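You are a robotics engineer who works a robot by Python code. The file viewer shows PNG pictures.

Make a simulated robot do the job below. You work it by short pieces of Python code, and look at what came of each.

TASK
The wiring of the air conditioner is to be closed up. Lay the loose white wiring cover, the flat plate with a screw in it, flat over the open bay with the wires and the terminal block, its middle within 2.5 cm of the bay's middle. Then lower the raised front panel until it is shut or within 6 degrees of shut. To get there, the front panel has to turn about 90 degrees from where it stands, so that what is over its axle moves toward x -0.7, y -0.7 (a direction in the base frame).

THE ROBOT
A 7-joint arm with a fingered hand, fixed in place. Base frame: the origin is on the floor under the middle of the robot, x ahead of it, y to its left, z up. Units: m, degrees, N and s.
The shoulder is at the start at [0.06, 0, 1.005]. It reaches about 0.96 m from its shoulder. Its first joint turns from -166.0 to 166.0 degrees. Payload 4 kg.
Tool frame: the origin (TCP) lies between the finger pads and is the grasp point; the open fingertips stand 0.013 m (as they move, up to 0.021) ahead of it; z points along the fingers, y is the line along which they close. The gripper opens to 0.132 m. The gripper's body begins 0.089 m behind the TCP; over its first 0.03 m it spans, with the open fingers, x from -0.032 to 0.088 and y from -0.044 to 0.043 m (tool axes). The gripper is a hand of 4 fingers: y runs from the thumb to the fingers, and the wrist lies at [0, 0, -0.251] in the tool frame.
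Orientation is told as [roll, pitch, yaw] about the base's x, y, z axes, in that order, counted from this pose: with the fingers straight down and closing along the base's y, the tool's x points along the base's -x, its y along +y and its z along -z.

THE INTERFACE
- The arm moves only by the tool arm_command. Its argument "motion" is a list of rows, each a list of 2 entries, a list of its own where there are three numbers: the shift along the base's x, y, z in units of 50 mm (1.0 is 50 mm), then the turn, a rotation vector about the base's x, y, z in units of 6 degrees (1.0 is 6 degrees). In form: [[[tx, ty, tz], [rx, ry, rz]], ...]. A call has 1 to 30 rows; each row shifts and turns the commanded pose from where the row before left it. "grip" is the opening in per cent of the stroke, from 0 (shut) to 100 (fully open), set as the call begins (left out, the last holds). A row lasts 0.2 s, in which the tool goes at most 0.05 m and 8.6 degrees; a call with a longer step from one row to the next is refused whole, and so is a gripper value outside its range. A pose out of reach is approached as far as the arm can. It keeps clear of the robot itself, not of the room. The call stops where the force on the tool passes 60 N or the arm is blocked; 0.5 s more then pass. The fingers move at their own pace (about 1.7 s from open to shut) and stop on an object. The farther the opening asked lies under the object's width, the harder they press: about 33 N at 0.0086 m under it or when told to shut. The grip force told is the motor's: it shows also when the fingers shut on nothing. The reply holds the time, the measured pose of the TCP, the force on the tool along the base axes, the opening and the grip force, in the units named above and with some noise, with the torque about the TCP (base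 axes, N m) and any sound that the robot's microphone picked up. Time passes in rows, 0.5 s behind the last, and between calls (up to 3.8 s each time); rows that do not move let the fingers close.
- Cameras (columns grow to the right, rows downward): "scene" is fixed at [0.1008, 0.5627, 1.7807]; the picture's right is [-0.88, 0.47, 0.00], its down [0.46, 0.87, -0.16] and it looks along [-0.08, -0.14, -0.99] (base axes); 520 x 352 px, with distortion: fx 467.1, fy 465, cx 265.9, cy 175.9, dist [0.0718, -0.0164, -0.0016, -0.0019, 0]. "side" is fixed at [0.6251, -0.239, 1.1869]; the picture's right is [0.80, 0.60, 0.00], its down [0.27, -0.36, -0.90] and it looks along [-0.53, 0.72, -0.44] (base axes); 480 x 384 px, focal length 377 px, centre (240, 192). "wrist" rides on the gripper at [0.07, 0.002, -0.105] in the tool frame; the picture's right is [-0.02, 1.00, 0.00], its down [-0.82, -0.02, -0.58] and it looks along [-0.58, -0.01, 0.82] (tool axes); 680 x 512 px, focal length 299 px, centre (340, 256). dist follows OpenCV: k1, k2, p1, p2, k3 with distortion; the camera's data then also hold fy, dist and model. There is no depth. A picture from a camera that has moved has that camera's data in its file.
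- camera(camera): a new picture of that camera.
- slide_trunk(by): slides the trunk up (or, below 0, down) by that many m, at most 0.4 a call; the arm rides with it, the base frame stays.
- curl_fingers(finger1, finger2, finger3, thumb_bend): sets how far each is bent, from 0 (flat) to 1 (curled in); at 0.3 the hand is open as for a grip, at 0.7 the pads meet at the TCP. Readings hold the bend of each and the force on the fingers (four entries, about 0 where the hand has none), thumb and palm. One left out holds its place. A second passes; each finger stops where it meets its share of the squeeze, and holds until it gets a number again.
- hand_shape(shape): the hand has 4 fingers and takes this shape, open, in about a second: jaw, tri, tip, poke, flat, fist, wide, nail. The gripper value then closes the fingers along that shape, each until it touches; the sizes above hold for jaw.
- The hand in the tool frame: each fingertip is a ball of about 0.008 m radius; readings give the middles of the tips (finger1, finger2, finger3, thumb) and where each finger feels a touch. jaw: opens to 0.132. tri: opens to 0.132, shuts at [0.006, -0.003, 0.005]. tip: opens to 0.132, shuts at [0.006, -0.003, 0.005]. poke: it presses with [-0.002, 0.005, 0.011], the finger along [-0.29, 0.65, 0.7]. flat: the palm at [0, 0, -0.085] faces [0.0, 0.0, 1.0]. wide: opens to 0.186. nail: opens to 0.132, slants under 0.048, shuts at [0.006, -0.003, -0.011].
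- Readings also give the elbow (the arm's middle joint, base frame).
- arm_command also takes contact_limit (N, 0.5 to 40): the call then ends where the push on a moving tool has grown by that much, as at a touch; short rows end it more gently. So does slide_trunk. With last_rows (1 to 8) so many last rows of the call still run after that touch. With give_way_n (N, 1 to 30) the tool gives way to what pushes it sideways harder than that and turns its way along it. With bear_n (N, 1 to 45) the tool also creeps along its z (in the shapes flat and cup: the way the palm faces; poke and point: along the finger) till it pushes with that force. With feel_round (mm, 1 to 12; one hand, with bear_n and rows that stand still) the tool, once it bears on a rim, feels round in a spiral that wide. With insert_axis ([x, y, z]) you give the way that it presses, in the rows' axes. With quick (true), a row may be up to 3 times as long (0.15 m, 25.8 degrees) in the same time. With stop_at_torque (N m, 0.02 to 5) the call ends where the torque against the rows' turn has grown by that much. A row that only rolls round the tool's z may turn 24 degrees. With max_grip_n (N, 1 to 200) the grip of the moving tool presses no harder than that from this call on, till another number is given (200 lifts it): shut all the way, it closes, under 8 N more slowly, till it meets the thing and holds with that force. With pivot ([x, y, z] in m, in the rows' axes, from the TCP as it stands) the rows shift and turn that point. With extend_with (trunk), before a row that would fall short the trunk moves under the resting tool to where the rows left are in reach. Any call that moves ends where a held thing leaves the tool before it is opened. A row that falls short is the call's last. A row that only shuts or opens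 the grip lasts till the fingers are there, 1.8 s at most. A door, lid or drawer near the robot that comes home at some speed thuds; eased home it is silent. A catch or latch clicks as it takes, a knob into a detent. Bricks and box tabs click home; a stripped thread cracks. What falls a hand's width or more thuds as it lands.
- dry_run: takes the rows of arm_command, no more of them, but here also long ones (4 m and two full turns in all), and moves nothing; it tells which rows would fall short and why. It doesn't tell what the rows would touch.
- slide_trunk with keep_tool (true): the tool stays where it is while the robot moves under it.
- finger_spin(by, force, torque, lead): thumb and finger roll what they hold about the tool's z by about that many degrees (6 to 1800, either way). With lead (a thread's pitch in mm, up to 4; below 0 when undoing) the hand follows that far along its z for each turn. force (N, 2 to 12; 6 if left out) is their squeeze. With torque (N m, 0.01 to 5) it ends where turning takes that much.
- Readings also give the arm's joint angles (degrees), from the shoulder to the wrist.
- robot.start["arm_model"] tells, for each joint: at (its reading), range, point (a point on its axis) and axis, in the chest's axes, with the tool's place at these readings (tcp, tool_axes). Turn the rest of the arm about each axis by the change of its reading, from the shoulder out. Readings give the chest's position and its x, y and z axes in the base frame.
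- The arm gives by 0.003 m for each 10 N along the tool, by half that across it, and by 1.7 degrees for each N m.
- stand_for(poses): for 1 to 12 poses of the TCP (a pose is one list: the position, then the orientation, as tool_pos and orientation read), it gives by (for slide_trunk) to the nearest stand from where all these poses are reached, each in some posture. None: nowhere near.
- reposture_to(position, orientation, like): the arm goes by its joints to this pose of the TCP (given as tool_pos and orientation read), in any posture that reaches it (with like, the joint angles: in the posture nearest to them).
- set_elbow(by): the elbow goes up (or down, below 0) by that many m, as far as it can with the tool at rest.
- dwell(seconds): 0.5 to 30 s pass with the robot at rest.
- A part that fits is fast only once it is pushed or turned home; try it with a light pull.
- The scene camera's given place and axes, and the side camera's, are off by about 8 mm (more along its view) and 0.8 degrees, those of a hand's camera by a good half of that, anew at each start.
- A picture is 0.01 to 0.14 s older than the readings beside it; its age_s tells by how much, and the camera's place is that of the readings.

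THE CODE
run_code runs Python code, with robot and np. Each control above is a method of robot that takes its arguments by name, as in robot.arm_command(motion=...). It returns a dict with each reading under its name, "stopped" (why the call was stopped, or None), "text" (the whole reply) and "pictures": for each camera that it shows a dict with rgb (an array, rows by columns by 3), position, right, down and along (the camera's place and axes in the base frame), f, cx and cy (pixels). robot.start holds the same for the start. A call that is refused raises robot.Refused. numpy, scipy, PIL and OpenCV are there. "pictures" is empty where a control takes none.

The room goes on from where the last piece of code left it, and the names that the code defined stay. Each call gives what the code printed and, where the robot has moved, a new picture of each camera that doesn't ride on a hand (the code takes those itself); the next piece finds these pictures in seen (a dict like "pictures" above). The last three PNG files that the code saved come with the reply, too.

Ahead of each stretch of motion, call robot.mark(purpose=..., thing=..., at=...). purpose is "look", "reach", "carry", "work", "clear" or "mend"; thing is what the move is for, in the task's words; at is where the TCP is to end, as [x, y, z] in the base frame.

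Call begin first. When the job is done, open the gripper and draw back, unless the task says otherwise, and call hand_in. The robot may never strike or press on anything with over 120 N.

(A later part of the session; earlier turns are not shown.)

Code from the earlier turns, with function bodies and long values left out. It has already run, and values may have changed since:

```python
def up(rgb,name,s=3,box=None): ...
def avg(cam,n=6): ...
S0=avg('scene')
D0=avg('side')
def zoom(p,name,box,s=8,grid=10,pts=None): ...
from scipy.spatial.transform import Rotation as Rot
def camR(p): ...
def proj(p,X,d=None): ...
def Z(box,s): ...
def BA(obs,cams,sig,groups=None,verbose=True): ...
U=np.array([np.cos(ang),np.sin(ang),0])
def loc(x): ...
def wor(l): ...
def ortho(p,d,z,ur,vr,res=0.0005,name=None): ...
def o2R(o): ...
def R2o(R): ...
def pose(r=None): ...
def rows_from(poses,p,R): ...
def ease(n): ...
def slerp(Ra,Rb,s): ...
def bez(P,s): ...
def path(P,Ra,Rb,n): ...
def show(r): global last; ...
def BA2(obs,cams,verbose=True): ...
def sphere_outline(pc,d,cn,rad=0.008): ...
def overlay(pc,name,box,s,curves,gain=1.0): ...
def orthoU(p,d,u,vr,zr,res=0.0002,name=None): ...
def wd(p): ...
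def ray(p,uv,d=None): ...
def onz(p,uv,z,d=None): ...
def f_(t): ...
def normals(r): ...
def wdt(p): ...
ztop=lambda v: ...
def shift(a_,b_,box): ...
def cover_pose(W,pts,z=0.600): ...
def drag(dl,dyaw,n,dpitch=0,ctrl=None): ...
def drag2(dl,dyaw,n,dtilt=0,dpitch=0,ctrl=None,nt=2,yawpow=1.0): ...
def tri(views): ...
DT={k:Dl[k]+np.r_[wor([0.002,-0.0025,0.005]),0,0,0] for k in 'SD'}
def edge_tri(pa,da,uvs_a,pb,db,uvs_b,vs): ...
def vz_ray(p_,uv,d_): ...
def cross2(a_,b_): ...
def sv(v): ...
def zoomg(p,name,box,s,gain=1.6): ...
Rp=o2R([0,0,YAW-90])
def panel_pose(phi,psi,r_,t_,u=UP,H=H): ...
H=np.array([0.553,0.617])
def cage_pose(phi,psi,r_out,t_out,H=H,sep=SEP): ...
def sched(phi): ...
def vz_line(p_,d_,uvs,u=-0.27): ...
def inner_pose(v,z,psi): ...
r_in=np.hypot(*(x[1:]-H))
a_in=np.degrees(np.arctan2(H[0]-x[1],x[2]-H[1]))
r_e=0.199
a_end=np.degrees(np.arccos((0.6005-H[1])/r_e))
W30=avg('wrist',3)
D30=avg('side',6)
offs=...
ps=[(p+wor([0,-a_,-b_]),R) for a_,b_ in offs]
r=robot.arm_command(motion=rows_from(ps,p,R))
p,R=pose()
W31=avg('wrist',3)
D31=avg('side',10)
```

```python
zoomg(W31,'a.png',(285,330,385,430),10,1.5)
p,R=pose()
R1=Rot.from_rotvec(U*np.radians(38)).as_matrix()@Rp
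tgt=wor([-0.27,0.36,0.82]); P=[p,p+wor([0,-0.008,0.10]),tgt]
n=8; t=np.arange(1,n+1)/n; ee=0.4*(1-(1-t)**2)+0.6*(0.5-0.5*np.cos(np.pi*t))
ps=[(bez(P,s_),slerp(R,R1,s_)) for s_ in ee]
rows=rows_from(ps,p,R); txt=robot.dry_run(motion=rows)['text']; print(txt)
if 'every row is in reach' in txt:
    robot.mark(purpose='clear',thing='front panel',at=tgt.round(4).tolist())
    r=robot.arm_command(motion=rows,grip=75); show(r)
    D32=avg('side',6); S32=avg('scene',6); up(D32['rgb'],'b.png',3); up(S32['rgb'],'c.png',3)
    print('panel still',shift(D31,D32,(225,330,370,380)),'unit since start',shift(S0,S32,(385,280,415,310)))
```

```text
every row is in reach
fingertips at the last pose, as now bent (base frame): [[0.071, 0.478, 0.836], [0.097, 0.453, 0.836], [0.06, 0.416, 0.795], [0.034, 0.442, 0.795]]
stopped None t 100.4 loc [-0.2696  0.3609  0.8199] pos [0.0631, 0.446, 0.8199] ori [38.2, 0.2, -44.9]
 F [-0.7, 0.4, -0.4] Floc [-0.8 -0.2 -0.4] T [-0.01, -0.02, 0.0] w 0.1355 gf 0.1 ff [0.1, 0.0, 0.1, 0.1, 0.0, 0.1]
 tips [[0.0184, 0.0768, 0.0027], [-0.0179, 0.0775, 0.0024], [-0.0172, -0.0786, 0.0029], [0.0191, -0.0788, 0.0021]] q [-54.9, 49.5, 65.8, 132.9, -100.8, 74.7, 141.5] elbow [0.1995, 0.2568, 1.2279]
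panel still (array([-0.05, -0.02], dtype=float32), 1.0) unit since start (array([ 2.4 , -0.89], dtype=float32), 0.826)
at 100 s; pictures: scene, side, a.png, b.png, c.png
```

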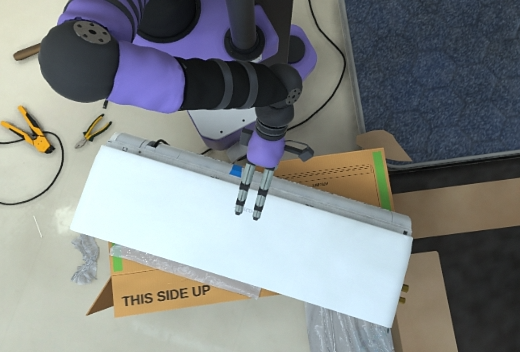

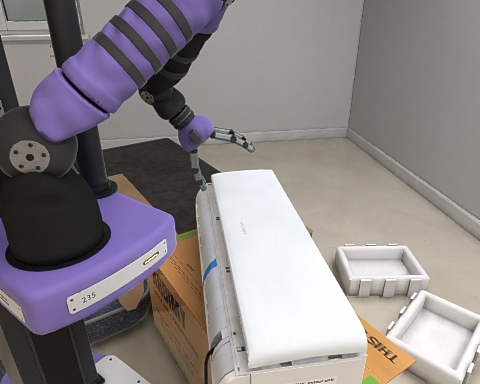

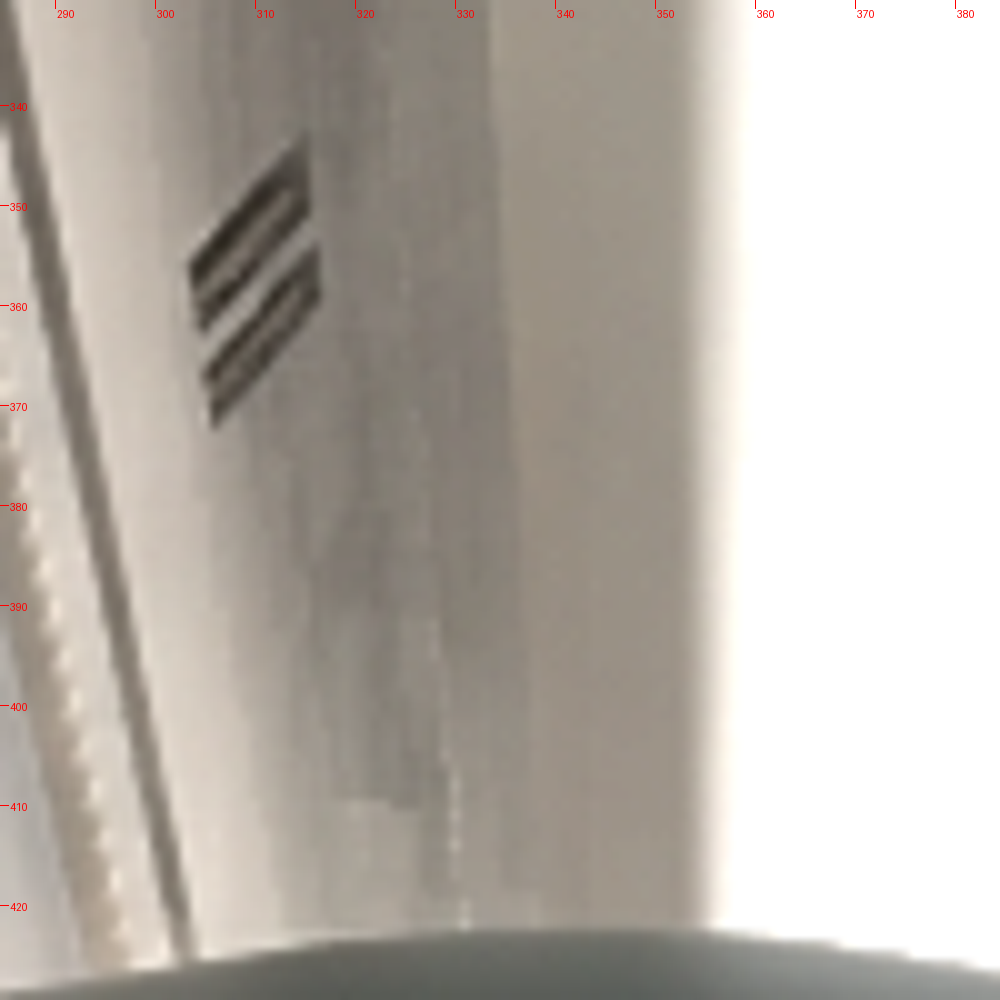

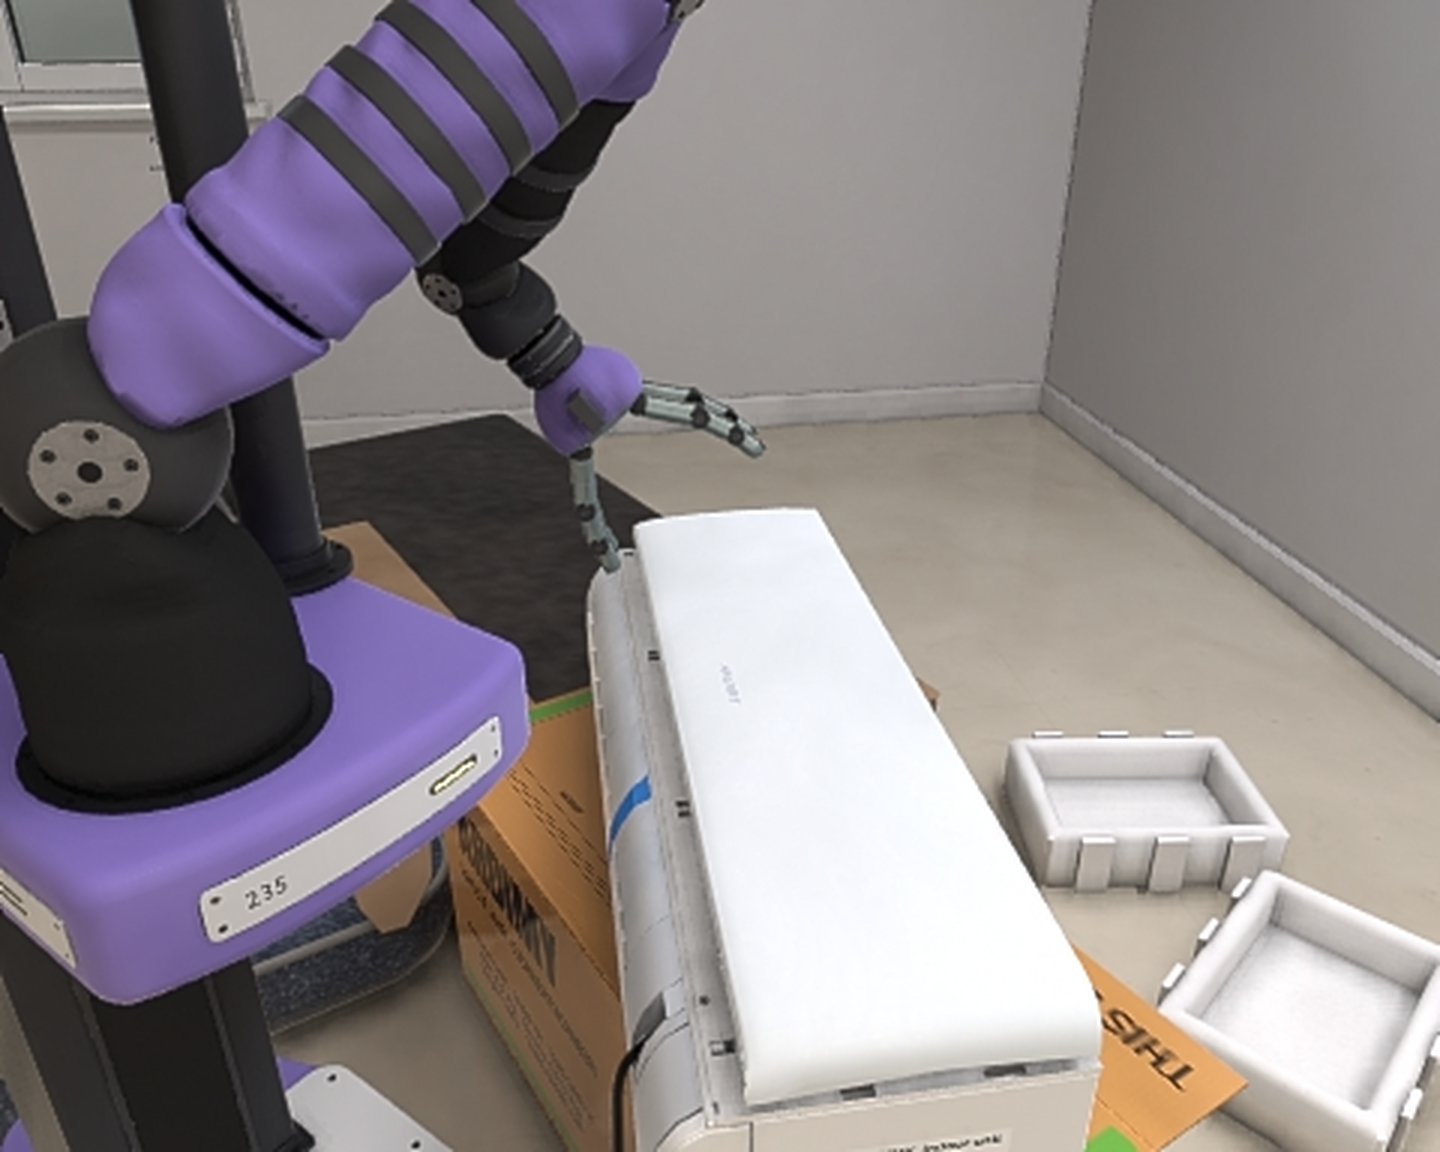

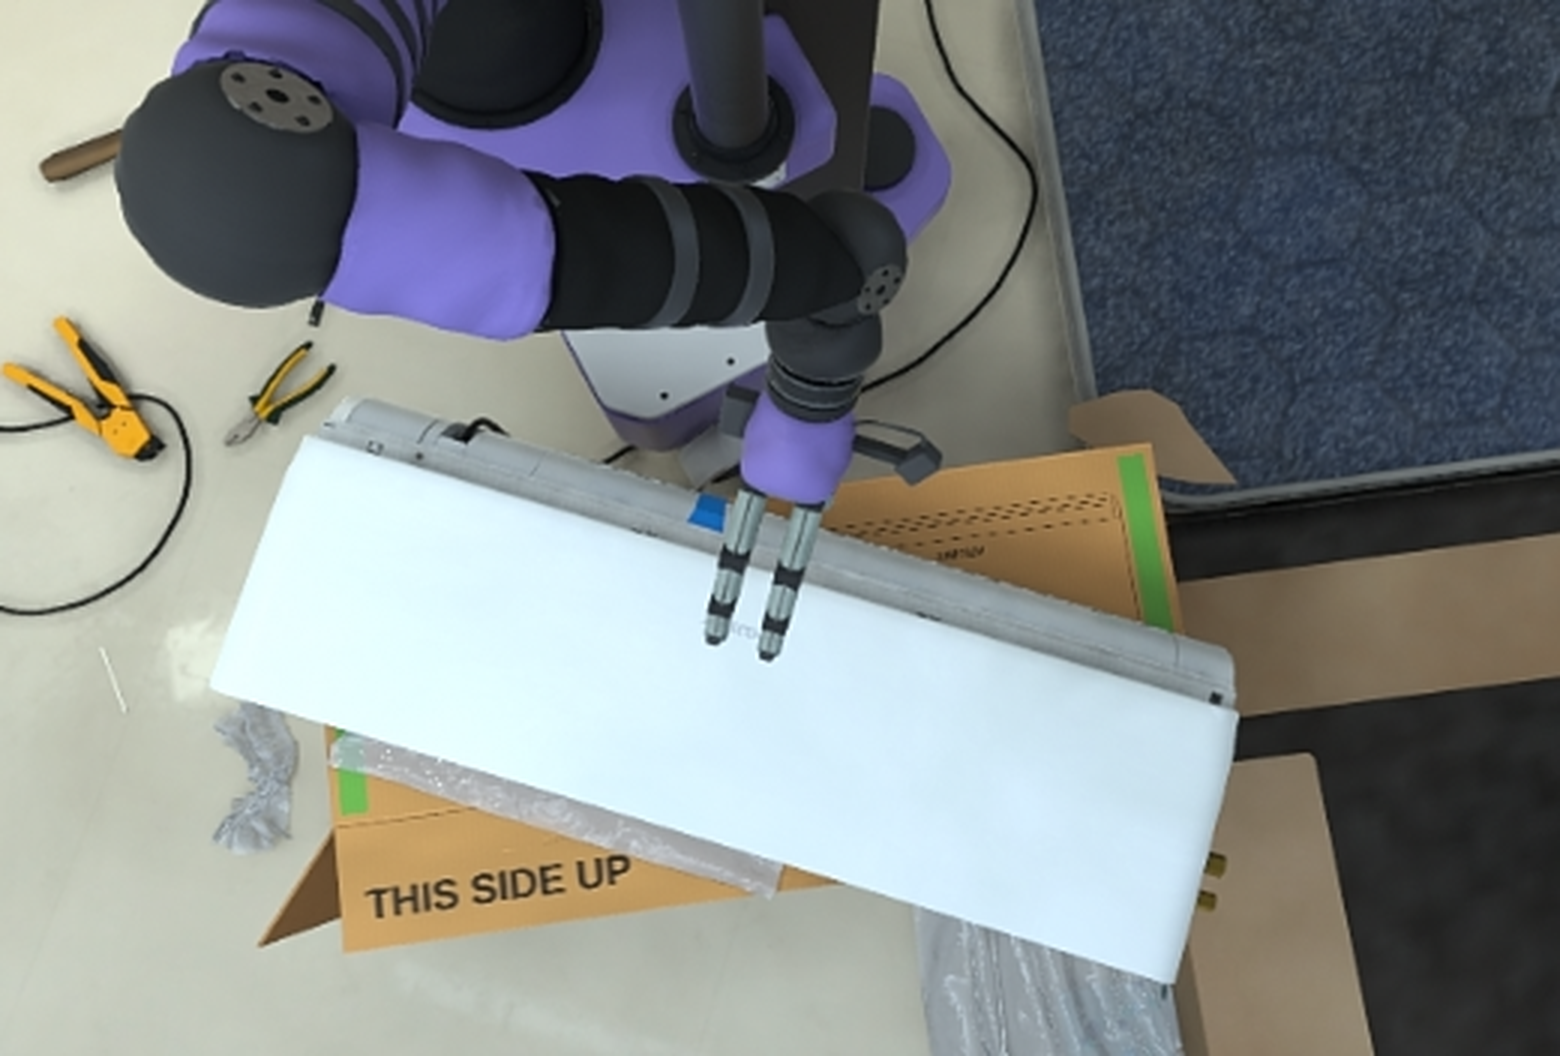

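```python
from PIL import Image
for c in ("scene","side","wrist"):
    r = robot.camera(camera=c)
    im = Image.fromarray(np.asarray(r["pictures"][c]["rgb"]).astype(np.uint8))
    im = im.resize((im.width*2, im.height*2), Image.LANCZOS)
    im.save(f"final_{c}.png")
print(r["text"][:1200])
```

```text
taken
at 100 s; pictures: final_scene.png, final_side.png, final_wrist.png
```

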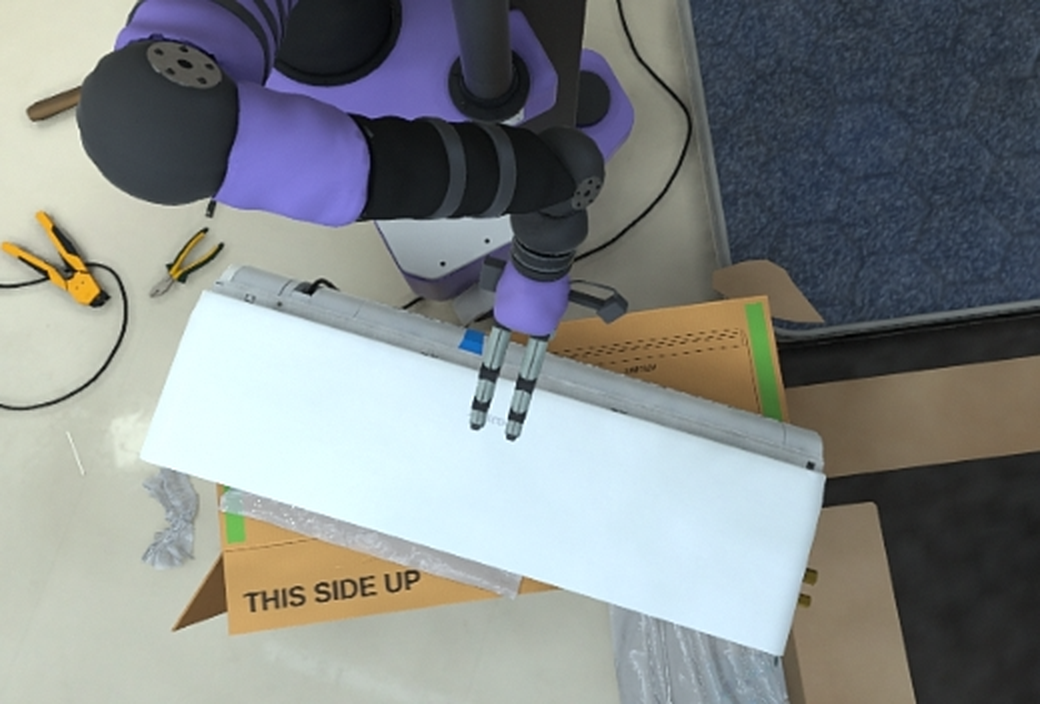

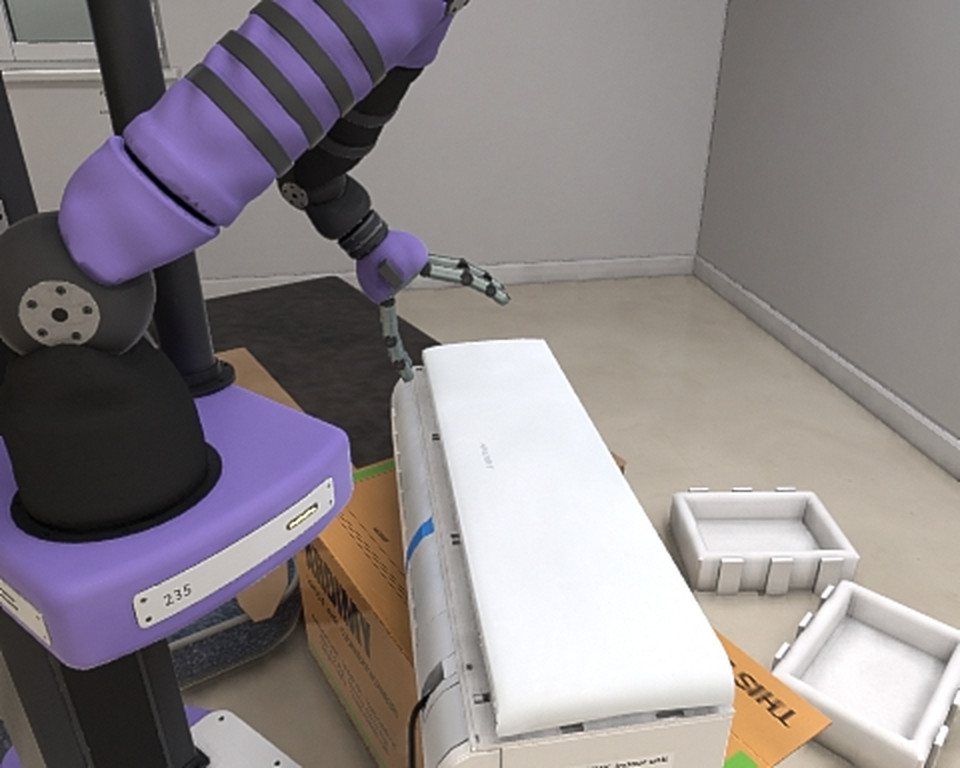

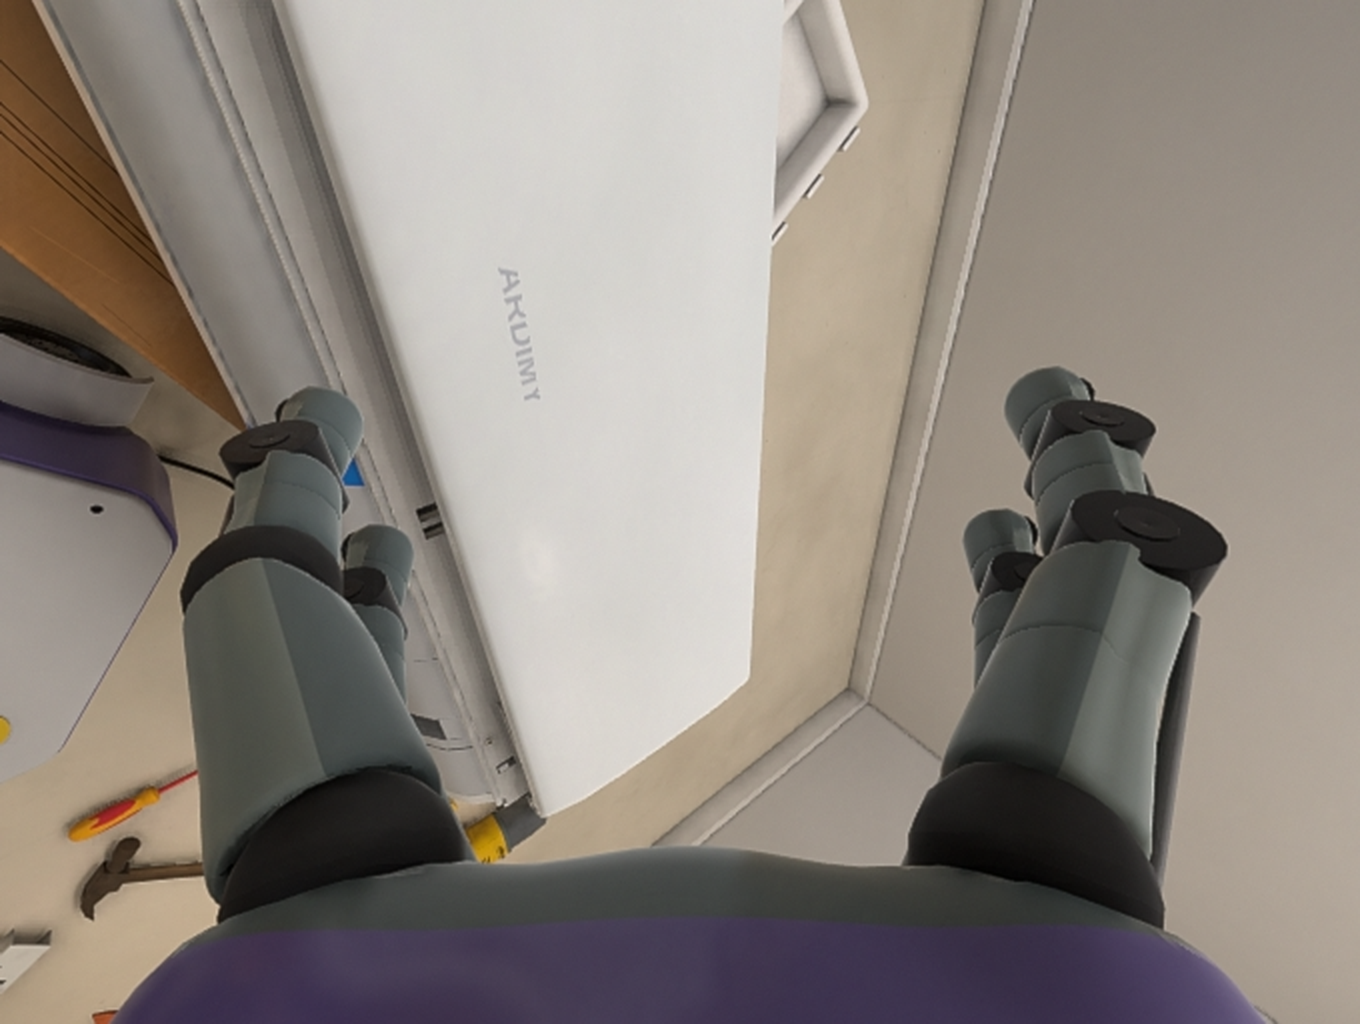

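Request:
hand_in()

```text
Handed in.
```

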